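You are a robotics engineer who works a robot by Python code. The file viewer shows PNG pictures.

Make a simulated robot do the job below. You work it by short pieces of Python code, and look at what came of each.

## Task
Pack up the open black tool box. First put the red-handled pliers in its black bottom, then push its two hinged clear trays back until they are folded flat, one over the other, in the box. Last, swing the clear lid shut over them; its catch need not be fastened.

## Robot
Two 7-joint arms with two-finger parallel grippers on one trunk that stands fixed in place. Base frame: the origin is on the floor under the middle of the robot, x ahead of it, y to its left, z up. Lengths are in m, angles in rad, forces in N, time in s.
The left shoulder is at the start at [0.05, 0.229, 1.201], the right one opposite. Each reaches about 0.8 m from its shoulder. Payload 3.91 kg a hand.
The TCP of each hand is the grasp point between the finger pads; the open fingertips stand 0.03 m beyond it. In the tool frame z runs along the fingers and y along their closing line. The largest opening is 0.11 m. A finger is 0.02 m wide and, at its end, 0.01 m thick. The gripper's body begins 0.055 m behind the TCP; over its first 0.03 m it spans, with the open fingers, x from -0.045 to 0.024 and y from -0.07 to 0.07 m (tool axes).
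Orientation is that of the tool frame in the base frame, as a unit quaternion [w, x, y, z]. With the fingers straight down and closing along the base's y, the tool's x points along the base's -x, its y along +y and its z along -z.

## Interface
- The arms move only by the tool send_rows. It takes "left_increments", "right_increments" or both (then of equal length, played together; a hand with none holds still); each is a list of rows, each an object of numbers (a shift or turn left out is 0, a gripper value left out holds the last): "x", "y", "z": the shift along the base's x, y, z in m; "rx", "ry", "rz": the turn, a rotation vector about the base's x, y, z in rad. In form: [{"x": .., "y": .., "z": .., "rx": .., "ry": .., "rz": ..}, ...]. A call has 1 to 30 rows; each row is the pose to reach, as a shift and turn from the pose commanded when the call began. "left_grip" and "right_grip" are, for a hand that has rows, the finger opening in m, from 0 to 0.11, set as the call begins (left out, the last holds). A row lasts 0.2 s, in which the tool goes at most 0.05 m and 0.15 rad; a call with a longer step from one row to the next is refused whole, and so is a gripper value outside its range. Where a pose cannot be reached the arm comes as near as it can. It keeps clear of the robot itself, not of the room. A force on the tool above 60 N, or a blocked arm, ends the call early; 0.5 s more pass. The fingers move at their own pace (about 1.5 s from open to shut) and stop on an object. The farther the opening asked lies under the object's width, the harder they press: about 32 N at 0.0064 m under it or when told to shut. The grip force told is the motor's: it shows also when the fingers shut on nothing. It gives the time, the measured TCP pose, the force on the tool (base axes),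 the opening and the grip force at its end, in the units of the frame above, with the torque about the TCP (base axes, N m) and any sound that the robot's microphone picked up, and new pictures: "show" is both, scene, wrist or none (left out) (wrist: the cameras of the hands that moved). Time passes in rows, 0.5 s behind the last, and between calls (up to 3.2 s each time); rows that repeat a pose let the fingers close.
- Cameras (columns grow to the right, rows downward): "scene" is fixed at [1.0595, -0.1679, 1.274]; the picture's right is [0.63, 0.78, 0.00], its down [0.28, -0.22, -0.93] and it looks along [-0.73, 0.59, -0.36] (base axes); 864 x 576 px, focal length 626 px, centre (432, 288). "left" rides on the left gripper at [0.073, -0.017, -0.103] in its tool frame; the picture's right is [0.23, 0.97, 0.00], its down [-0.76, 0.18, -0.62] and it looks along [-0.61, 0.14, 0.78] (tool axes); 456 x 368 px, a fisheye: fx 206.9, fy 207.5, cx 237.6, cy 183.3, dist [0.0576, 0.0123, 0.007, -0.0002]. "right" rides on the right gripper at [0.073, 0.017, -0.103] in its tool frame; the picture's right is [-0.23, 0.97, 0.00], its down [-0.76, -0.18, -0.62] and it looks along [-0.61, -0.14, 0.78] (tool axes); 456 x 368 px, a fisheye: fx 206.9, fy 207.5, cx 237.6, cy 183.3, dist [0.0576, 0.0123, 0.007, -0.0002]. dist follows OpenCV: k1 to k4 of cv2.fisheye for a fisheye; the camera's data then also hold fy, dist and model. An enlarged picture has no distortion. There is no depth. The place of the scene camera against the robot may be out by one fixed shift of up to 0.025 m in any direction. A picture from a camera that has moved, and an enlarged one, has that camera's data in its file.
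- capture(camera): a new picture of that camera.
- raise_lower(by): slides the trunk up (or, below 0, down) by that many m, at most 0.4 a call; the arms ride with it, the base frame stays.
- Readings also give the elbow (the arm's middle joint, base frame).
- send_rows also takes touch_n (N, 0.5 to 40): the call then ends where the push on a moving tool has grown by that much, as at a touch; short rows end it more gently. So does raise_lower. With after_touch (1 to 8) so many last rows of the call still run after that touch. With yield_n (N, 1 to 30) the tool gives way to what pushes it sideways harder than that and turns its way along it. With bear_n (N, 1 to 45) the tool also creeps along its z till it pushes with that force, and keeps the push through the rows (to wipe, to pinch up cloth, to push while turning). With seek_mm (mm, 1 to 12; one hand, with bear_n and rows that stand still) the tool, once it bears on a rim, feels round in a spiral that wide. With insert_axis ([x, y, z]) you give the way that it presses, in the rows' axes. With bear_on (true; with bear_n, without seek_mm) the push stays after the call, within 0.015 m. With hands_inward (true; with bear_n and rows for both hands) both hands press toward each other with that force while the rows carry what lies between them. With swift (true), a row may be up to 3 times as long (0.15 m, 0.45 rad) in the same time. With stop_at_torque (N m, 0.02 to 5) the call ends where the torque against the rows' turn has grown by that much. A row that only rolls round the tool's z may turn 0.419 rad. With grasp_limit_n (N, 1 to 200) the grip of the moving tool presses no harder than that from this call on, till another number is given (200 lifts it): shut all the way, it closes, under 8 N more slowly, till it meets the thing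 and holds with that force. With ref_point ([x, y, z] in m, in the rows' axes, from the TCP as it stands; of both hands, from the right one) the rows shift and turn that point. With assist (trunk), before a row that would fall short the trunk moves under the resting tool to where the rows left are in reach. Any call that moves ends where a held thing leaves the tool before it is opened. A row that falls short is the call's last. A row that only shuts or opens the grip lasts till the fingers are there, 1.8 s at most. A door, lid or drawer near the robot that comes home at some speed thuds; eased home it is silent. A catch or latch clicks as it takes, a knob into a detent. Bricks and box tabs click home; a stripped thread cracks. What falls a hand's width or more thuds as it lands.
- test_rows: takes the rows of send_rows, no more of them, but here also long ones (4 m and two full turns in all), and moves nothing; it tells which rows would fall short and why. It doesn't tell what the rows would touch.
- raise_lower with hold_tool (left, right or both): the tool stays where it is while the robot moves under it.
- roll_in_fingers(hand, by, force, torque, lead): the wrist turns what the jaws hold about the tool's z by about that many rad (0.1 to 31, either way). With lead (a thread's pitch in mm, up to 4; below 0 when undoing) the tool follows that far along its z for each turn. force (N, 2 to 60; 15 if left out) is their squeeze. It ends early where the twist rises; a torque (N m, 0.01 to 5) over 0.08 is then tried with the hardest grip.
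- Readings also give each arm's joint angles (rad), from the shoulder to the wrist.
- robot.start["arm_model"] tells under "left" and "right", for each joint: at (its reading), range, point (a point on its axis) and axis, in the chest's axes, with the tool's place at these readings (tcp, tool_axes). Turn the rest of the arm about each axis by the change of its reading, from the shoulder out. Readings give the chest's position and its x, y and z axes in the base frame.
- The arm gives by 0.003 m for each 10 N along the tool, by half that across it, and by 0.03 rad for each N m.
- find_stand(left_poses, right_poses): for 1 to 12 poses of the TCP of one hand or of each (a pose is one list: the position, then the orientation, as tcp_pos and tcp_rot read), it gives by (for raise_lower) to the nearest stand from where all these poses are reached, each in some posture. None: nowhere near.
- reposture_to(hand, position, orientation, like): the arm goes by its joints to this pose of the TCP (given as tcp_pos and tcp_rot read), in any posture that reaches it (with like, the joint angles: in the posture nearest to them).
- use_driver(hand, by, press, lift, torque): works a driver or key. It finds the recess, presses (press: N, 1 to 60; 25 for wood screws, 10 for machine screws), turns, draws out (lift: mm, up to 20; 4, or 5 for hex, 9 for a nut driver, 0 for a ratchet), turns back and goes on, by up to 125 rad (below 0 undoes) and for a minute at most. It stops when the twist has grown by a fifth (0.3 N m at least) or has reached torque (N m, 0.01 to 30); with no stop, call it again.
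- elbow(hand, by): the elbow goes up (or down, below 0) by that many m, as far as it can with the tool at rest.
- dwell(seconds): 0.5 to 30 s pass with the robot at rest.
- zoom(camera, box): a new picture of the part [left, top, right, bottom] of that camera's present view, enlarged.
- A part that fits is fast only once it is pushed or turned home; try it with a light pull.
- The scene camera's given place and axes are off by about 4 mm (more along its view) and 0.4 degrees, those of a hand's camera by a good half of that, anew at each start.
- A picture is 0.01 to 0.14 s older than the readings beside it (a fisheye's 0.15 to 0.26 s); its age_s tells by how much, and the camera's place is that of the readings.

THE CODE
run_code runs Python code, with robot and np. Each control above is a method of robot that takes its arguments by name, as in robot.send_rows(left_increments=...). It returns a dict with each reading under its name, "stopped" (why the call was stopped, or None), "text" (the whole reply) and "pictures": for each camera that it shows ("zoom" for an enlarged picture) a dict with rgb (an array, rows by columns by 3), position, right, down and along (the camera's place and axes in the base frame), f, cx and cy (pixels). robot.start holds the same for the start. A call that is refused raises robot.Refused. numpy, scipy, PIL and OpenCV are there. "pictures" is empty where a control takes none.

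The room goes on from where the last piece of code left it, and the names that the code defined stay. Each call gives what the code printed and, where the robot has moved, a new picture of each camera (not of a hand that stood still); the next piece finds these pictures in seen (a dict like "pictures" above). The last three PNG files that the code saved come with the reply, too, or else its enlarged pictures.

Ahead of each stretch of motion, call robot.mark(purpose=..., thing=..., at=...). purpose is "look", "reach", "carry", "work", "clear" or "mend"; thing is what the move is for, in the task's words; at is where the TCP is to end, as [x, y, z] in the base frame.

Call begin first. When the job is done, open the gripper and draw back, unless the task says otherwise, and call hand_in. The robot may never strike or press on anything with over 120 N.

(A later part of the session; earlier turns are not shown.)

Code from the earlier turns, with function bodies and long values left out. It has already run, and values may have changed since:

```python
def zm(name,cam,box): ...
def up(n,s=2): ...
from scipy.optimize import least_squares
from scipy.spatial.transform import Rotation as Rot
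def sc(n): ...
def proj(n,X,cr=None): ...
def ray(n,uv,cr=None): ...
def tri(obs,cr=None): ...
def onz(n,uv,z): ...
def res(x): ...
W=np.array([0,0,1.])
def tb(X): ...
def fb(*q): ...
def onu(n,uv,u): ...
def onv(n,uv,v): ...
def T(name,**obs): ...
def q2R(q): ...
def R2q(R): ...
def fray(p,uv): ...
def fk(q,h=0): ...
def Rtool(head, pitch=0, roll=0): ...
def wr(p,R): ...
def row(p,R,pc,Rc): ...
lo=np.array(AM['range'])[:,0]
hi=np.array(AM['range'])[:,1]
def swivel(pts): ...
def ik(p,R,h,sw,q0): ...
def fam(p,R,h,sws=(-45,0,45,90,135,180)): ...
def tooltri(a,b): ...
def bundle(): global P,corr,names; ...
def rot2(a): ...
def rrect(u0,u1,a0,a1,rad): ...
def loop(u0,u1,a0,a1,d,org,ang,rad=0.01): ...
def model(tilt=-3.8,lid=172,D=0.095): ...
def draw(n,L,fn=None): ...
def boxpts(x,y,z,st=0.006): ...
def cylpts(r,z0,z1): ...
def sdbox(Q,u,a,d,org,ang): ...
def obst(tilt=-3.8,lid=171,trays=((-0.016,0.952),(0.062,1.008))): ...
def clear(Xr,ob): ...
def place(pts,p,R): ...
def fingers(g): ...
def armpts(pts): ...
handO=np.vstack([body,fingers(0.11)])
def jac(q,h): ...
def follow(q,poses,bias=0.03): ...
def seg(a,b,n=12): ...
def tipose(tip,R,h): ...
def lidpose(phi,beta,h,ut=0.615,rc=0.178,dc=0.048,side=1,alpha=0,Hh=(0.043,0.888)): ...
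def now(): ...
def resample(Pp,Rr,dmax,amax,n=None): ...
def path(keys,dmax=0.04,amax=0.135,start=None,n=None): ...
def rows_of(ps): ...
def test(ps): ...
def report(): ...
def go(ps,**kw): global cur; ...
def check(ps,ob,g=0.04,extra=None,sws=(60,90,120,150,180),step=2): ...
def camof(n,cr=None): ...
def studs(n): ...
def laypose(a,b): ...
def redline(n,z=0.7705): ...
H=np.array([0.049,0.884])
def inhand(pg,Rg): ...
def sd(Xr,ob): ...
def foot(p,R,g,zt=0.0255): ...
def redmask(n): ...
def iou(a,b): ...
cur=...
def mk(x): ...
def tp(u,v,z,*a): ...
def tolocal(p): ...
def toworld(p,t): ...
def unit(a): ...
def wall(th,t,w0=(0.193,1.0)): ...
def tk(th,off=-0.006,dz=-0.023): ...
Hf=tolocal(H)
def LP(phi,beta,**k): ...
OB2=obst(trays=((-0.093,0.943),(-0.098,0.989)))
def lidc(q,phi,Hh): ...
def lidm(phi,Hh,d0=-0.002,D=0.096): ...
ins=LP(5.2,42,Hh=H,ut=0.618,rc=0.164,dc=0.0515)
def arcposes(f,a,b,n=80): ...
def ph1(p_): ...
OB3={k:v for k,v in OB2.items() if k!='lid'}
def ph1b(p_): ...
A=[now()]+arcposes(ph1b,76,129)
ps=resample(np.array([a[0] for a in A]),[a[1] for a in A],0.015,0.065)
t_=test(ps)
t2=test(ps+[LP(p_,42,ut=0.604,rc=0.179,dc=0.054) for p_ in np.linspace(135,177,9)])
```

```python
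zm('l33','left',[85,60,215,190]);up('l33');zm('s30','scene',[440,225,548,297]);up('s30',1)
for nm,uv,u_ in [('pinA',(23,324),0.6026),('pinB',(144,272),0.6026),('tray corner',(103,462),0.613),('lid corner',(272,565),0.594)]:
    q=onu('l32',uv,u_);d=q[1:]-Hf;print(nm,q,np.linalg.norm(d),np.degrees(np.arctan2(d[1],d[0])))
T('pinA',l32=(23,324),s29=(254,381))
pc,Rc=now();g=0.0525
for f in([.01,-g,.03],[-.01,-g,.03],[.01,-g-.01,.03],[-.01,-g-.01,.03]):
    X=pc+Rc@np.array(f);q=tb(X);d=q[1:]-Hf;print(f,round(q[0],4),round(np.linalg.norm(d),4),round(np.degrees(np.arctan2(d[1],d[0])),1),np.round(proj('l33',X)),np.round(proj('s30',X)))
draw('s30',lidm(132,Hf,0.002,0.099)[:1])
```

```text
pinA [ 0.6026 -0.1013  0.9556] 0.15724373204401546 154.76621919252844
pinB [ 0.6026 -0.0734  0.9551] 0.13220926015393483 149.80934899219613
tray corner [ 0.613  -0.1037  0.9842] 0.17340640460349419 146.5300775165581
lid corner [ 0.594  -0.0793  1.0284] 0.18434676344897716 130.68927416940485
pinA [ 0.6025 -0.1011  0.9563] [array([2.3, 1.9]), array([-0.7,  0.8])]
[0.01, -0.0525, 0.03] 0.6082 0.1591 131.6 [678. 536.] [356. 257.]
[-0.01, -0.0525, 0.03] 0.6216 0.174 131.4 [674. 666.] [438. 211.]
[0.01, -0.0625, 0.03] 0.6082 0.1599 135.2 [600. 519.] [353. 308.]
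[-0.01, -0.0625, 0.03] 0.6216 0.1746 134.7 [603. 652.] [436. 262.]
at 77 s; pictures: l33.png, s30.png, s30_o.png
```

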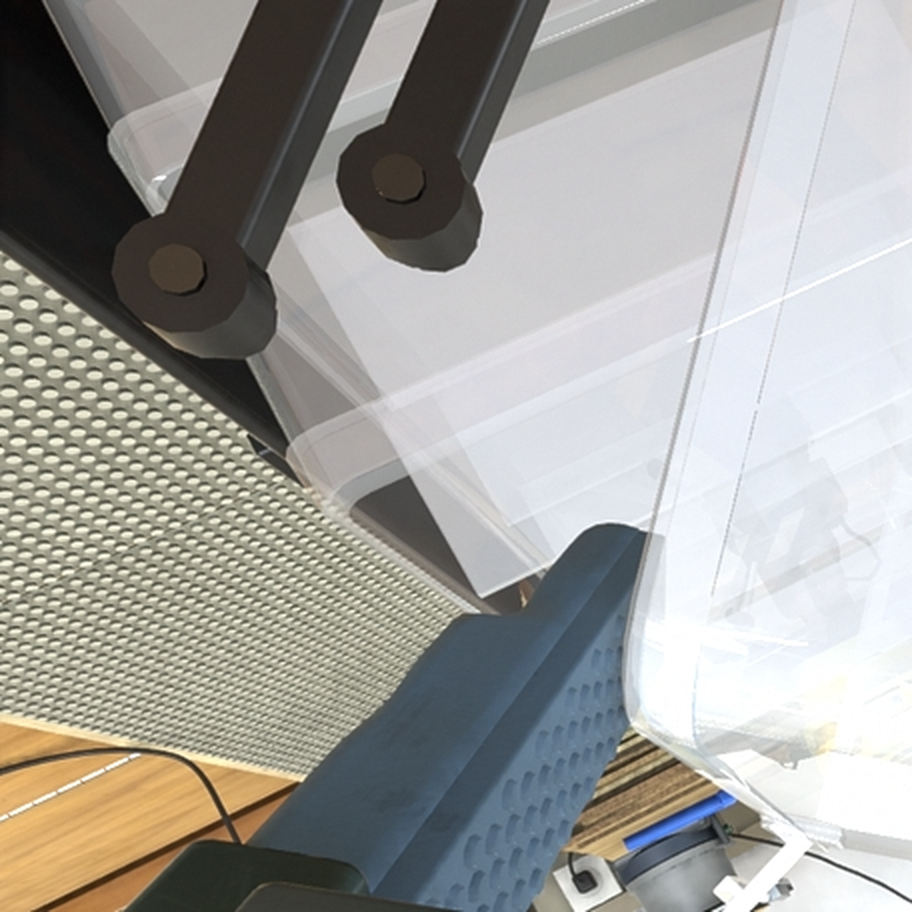

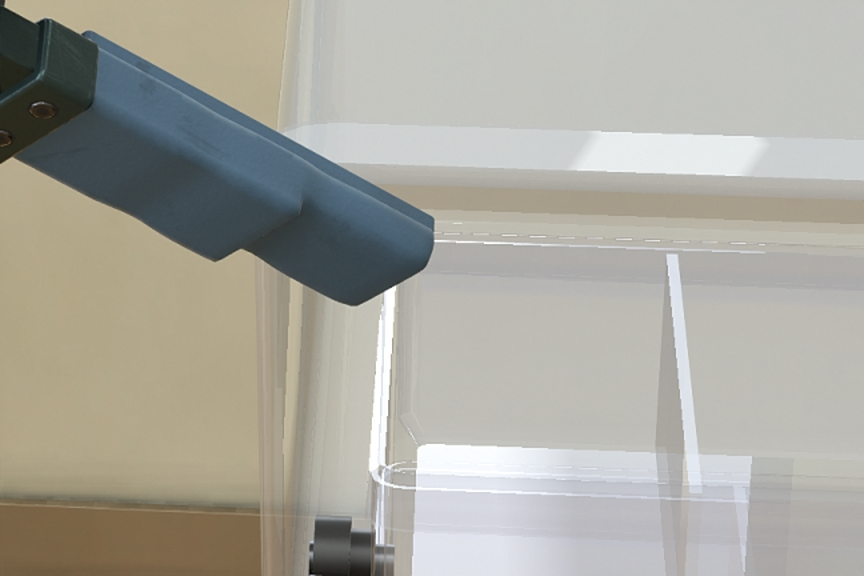

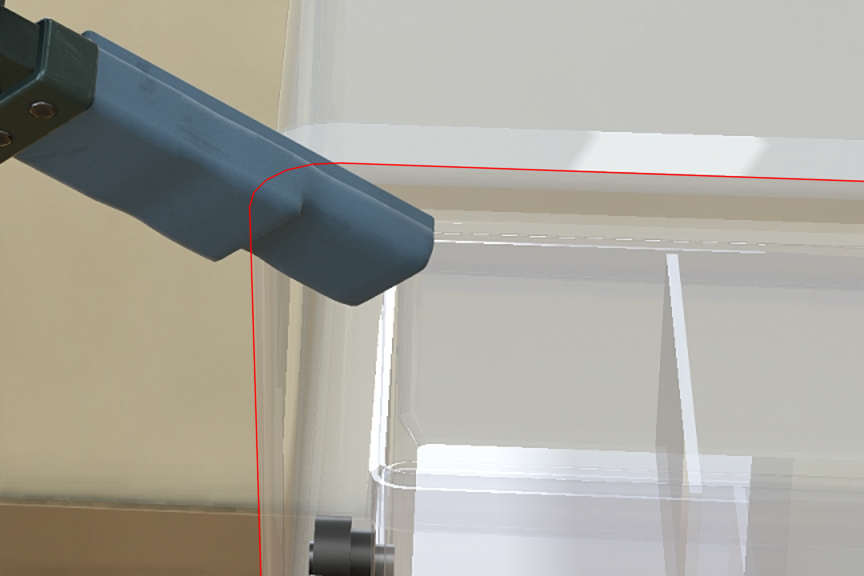

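```python
h=cur['chest position'][2]-1.2012
def margin(p,R):
    best=(-9,);q=np.array(cur['left_joint angles'])
    for sw in range(100,30,-7):
        def f(q):
            pp,RR,pts=fk(q,h);d=(swivel(pts)-np.radians(sw)+np.pi)%(2*np.pi)-np.pi
            return np.r_[(pp-p)*5,Rot.from_matrix(RR@R.T).as_rotvec(),0.2*d]
        q=least_squares(f,q,max_nfev=20).x;m=np.minimum(q-lo,hi-q).min()
        if m>best[0]:best=(round(m,2),sw)
    return best
for ph in(136,150,165,177):
    print(ph,[(b,margin(*LP(ph,b,ut=0.604,rc=0.176,dc=0.0525))) for b in(30,42,50)])
print([(b,margin(*LP(177,b,ut=0.59,rc=0.215,dc=0.0525))) for b in(30,42,50)])
```

```text
136 [(30, (np.float64(0.06), 58)), (42, (np.float64(0.11), 58)), (50, (np.float64(0.12), 58))]
150 [(30, (np.float64(0.05), 51)), (42, (np.float64(0.07), 44)), (50, (np.float64(0.09), 44))]
165 [(30, (np.float64(0.04), 44)), (42, (np.float64(0.03), 44)), (50, (np.float64(0.01), 44))]
177 [(30, (np.float64(-0.0), 44)), (42, (np.float64(-0.01), 37)), (50, (np.float64(-0.01), 37))]
[(30, (np.float64(0.0), 44)), (42, (np.float64(-0.01), 37)), (50, (np.float64(-0.02), 37))]
at 77 s; pictures: none, as the robot has not moved
```

```python
def RP(phi,beta=42,alpha=0,ov=0.0114,g=0.11,uc=0.596,rcn=0.1833):
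    R=LP(phi,beta,alpha=alpha)[1];c=fb(uc,*(Hf+rcn*unit(phi)))
    return (c-R@np.array([0,-g/2,0.03-ov]),R)
def margin(p,R,h=h):
    best=(-9,);q=np.array(cur['left_joint angles'])
    for sw in range(70,30,-3):
        def f(q):
            pp,RR,pts=fk(q,h);d=(swivel(pts)-np.radians(sw)+np.pi)%(2*np.pi)-np.pi
            return np.r_[(pp-p)*5,Rot.from_matrix(RR@R.T).as_rotvec(),0.2*d]
        q=least_squares(f,q,max_nfev=20).x;m=np.minimum(q-lo,hi-q).min()
        if m>best[0]:best=(round(float(m),3),sw)
    return best
for al in(0,6,10,14):
    print(al,[(b,margin(*RP(176.5,b,al))) for b in(35,42,50)])
print([(hh,margin(*RP(176.5),hh)) for hh in(-0.05,0.06)])
pc,Rc=now();print((fb(0.596,*(Hf+0.1833*unit(131.5)))-pc)@Rc)
```

```text
0 [(35, (0.02, 40)), (42, (0.002, 40)), (50, (-0.009, 37))]
6 [(35, (0.039, 43)), (42, (0.034, 40)), (50, (0.02, 40))]
10 [(35, (0.063, 43)), (42, (0.056, 43)), (50, (0.048, 40))]
14 [(35, (0.069, 46)), (42, (0.077, 43)), (50, (0.074, 43))]
[(-0.05, (-0.018, 37)), (0.06, (0.034, 43))]
[ 0.0002 -0.0532  0.0047]
at 77 s; pictures: none, as the robot has not moved
```

```python
def ph2(p_): return RP(p_,np.interp(p_,[132,176],[42,40]),np.interp(p_,[132,176],[3,8]),np.interp(p_,[132.2,137],[0.0253,0.0114]))
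A=[now()]+arcposes(ph2,132.6,176,150)
ps=resample(np.array([a[0] for a in A]),[a[1] for a in A],0.007,0.04);t_=test(ps);print(len(ps),t_)
# finger against folded tray and link (flat box)
OB4={'tray':((0.611,0.945),(-0.1065,0.027),(0.895,0.985),np.zeros(2),0),'link':((0.6025,0.611),(-0.109,0),(0.88,0.964),np.zeros(2),0),'box':((0.592,0.966),(-0.144,0.04),(0.765,0.888),np.zeros(2),0)}
cl=[clear(place(handO,p,R),OB4) for p,R in ps];print(cl)
assert t_.startswith('every')
```

```text
25 every row is in reach
[('tray', 0.0145), ('tray', 0.0146), ('tray', 0.0152), ('tray', 0.0163), ('tray', 0.0146), ('tray', 0.0109), ('tray', 0.0069), ('tray', 0.0056), ('tray', 0.0052), ('tray', 0.0061), ('link', 0.005), ('link', 0.0043), ('link', 0.0049), ('link', 0.0063), ('link', 0.0081), ('link', 0.0099), ('link', 0.0116), ('link', 0.0131), ('link', 0.0145), ('link', 0.0158), ('link', 0.0168), ('box', 0.0125), ('box', 0.0065), ('box', 0.0025), ('box', 0.0005)]
at 77 s; pictures: scene
```

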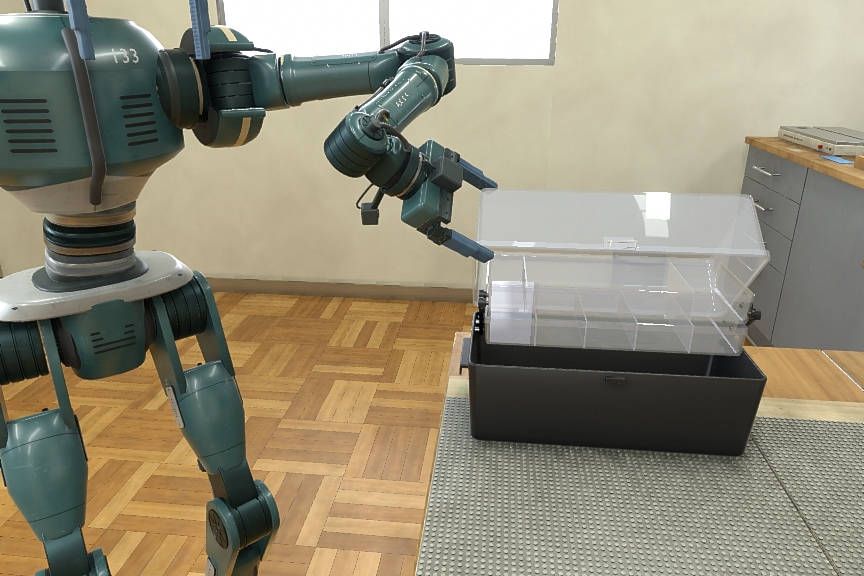

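```python
go(ps,left_grip=0.11,touch_n=7)
zm('l34','left',[85,20,345,280]);up('l34');zm('s31','scene',[420,230,790,470]);up('s31',1);zm('s32','scene',[425,320,533,392]);up('s32',1)
```

```text
t 83.5 stopped None tcp [0.511  0.3115 0.9572] tip(b) [ 0.6045 -0.1221  0.9531] F [-0.4, -0.3, -2.7] Fb [-0.495   0.0707 -2.7   ] T [0.0, 0.03, 0.02] gap 0.1102 0.2 q [1.573, 0.236, -2.407, 1.309, 1.056, -2.009, 1.201] swivel 48 h 0.008
["left joints allow a turn about the tool's z of: [4.189, -1.745]"]
at 84 s; pictures: scene, left, l34.png, s31.png, s32.png
```

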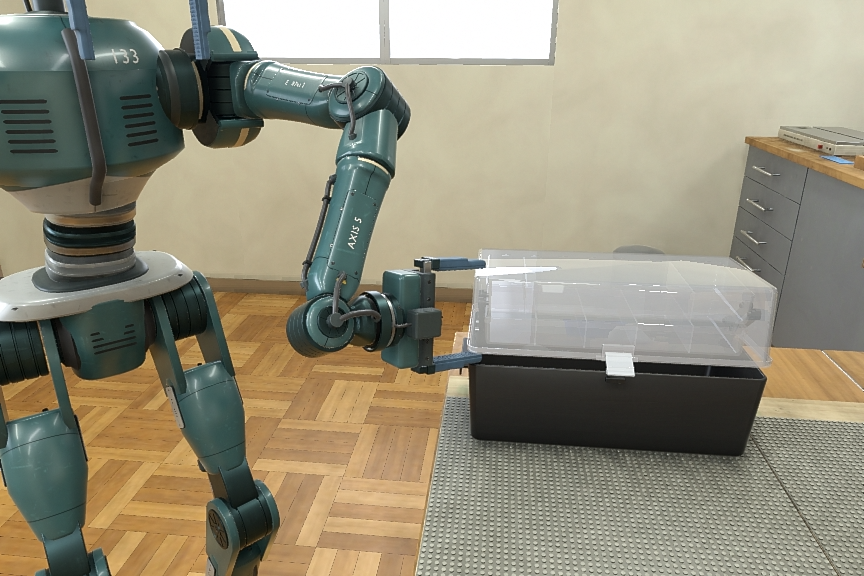

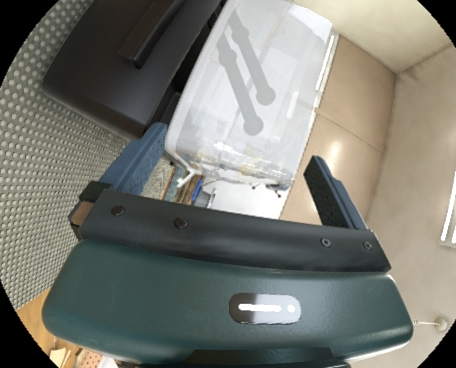

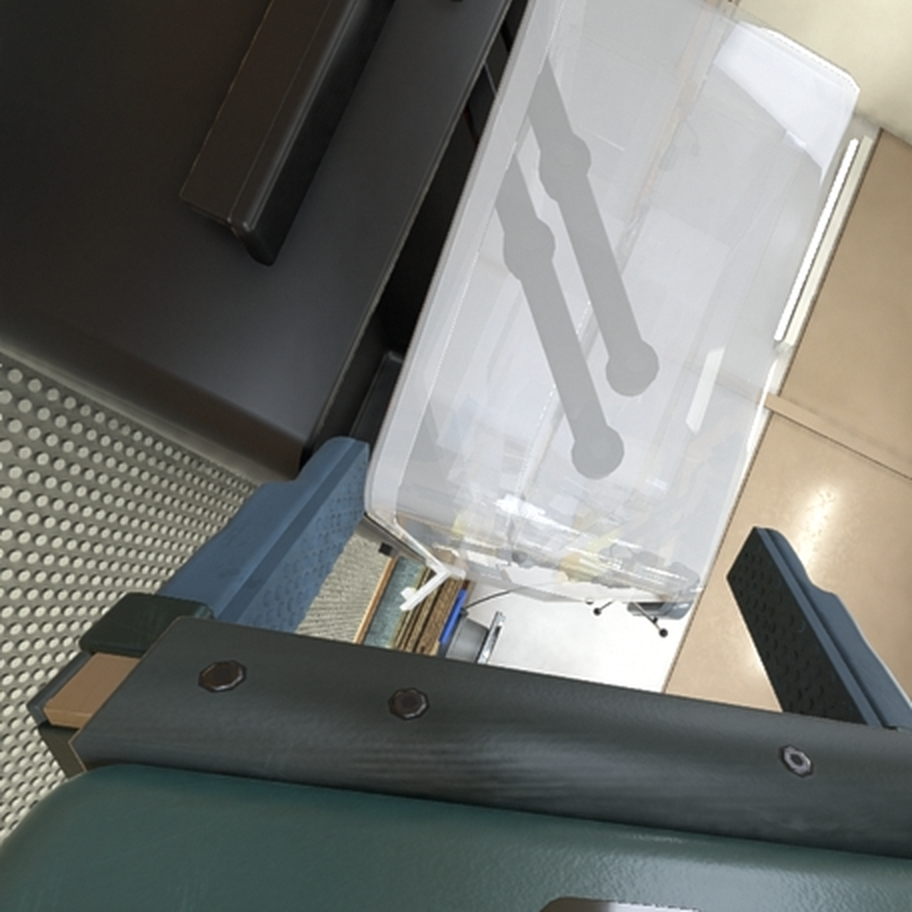

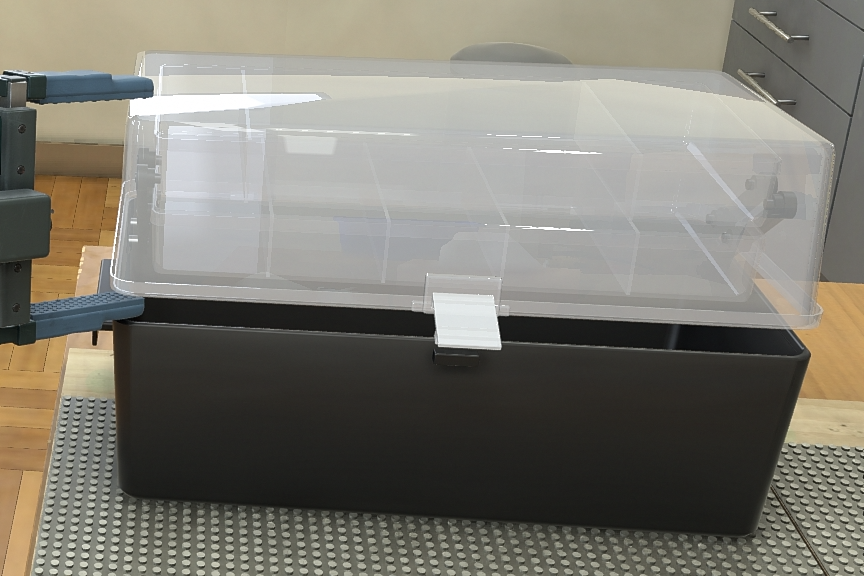

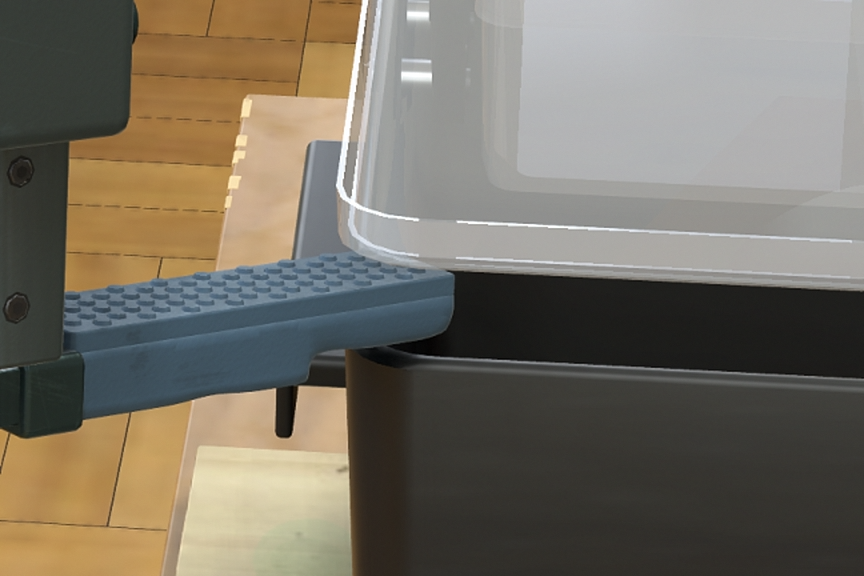

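```python
pc,Rc=now();e=Rc[:,2]*[1,1,0];e/=np.linalg.norm(e)
slow=[(pc-e*a+[0,0,-b],Rc) for a,b in((0.001,0.0012),(0.0035,0.002),(0.006,0.0022),(0.0085,0.0025),(0.011,0.003),(0.014,0.003),(0.019,0.003))]
Rb=Rot.from_rotvec(np.cross(W,e)*np.radians(15)).as_matrix()@Rc
endp=(pc-e*0.09+fb(-0.005,0,0.05),Rb)
ps=slow+path([(pc-e*0.045+[0,0,0.003],Rc),endp],dmax=0.018,amax=0.08,start=slow[-1]);t_=test(ps);print(len(ps),t_)
assert t_.startswith('every')
robot.mark(purpose='clear',thing='clear lid',at=[float(v) for v in endp[0]])
go(ps)
zm('s33','scene',[420,230,790,470]);up('s33',1);zm('l35','left',[130,20,330,220]);up('l35');zm('r11','right',[335,70,435,170]);up('r11')
```

```text
15 every row is in reach
t 86.8 stopped None tcp [0.5006 0.2199 1.0076] tip(b) [ 0.5309 -0.1811  0.9959] F [0.0, 0.3, 0.2] Fb [0.2121 0.2121 0.2   ] T [0.0, 0.03, 0.03] gap 0.1102 0.0 q [1.747, 0.145, -2.272, 1.429, 1.333, -1.986, 1.243] swivel 53 h 0.01
["left joints allow a turn about the tool's z of: [4.189, -1.745]", 'heard: thud']
at 87 s; pictures: scene, left, s33.png, l35.png, r11.png
```

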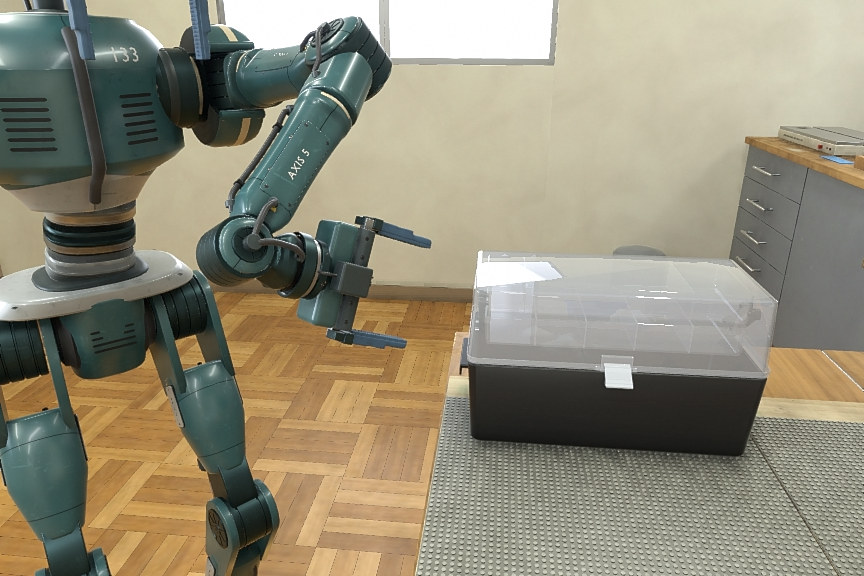

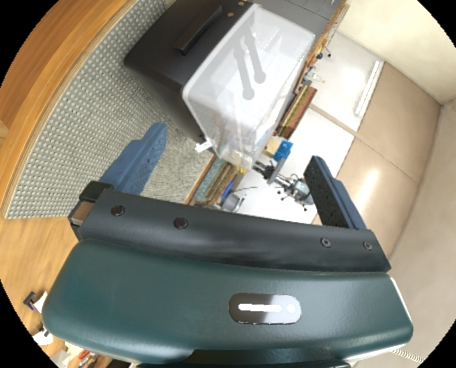

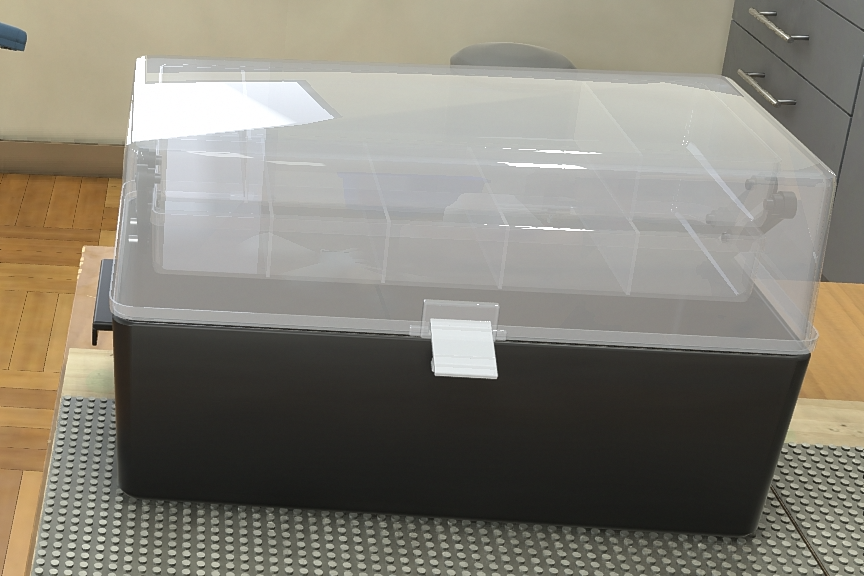

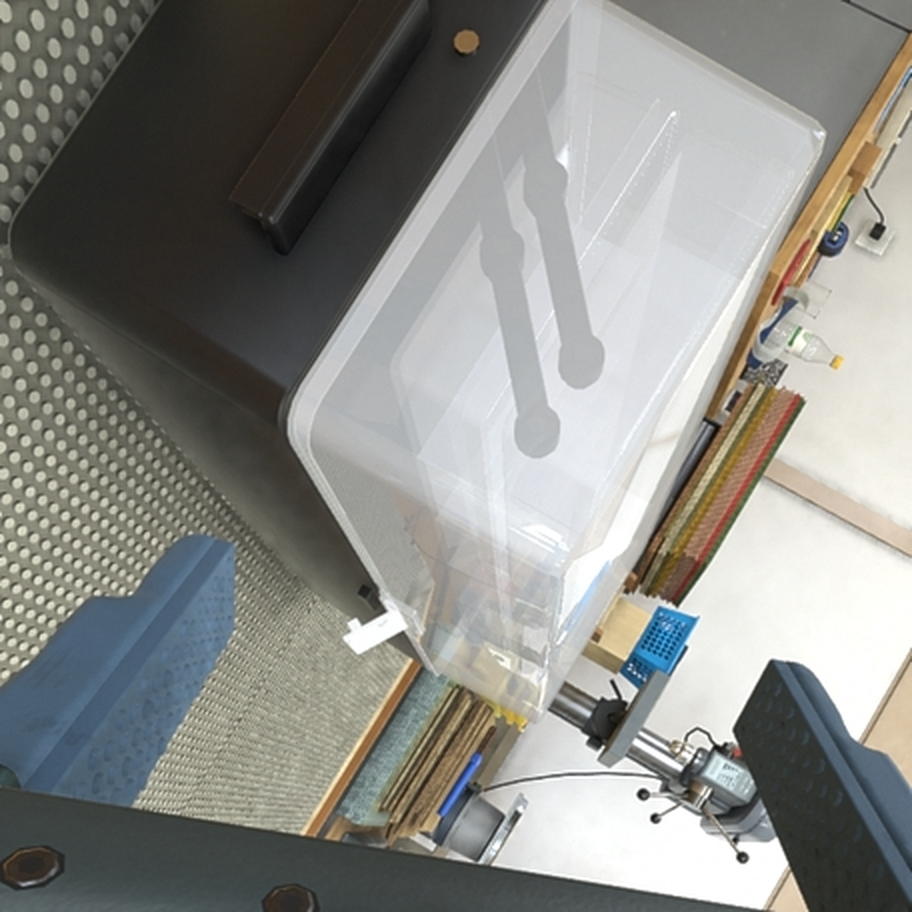

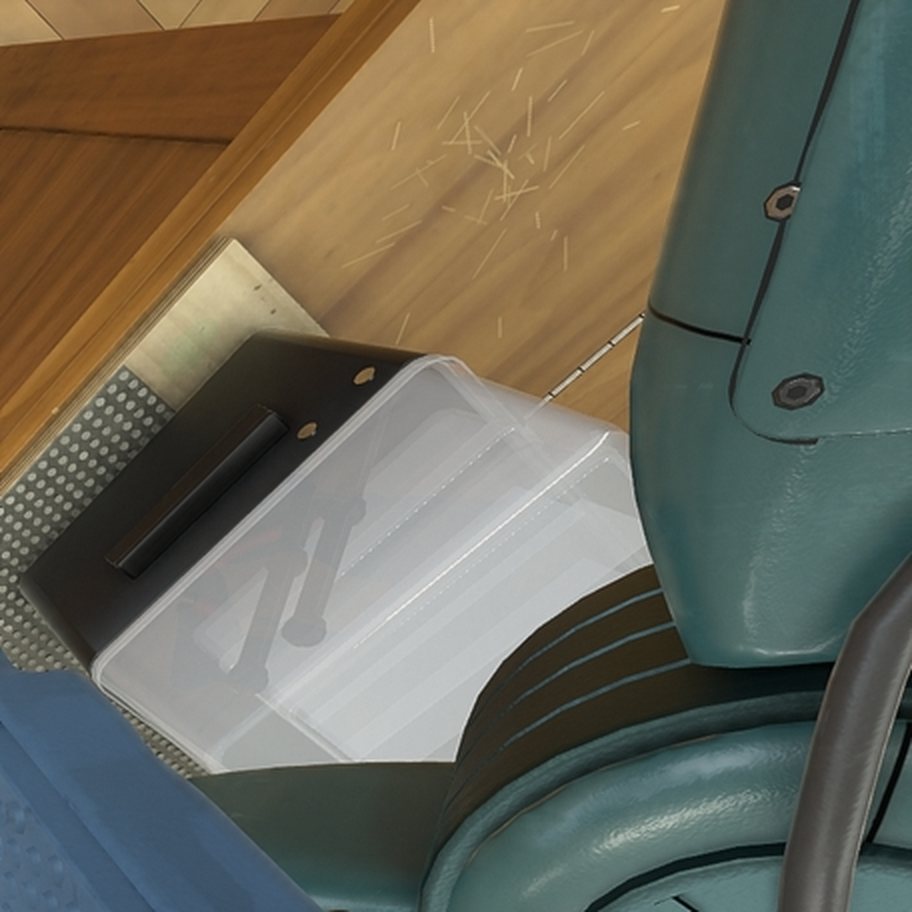

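Request:
hand_in()

```text
Handed in.
```

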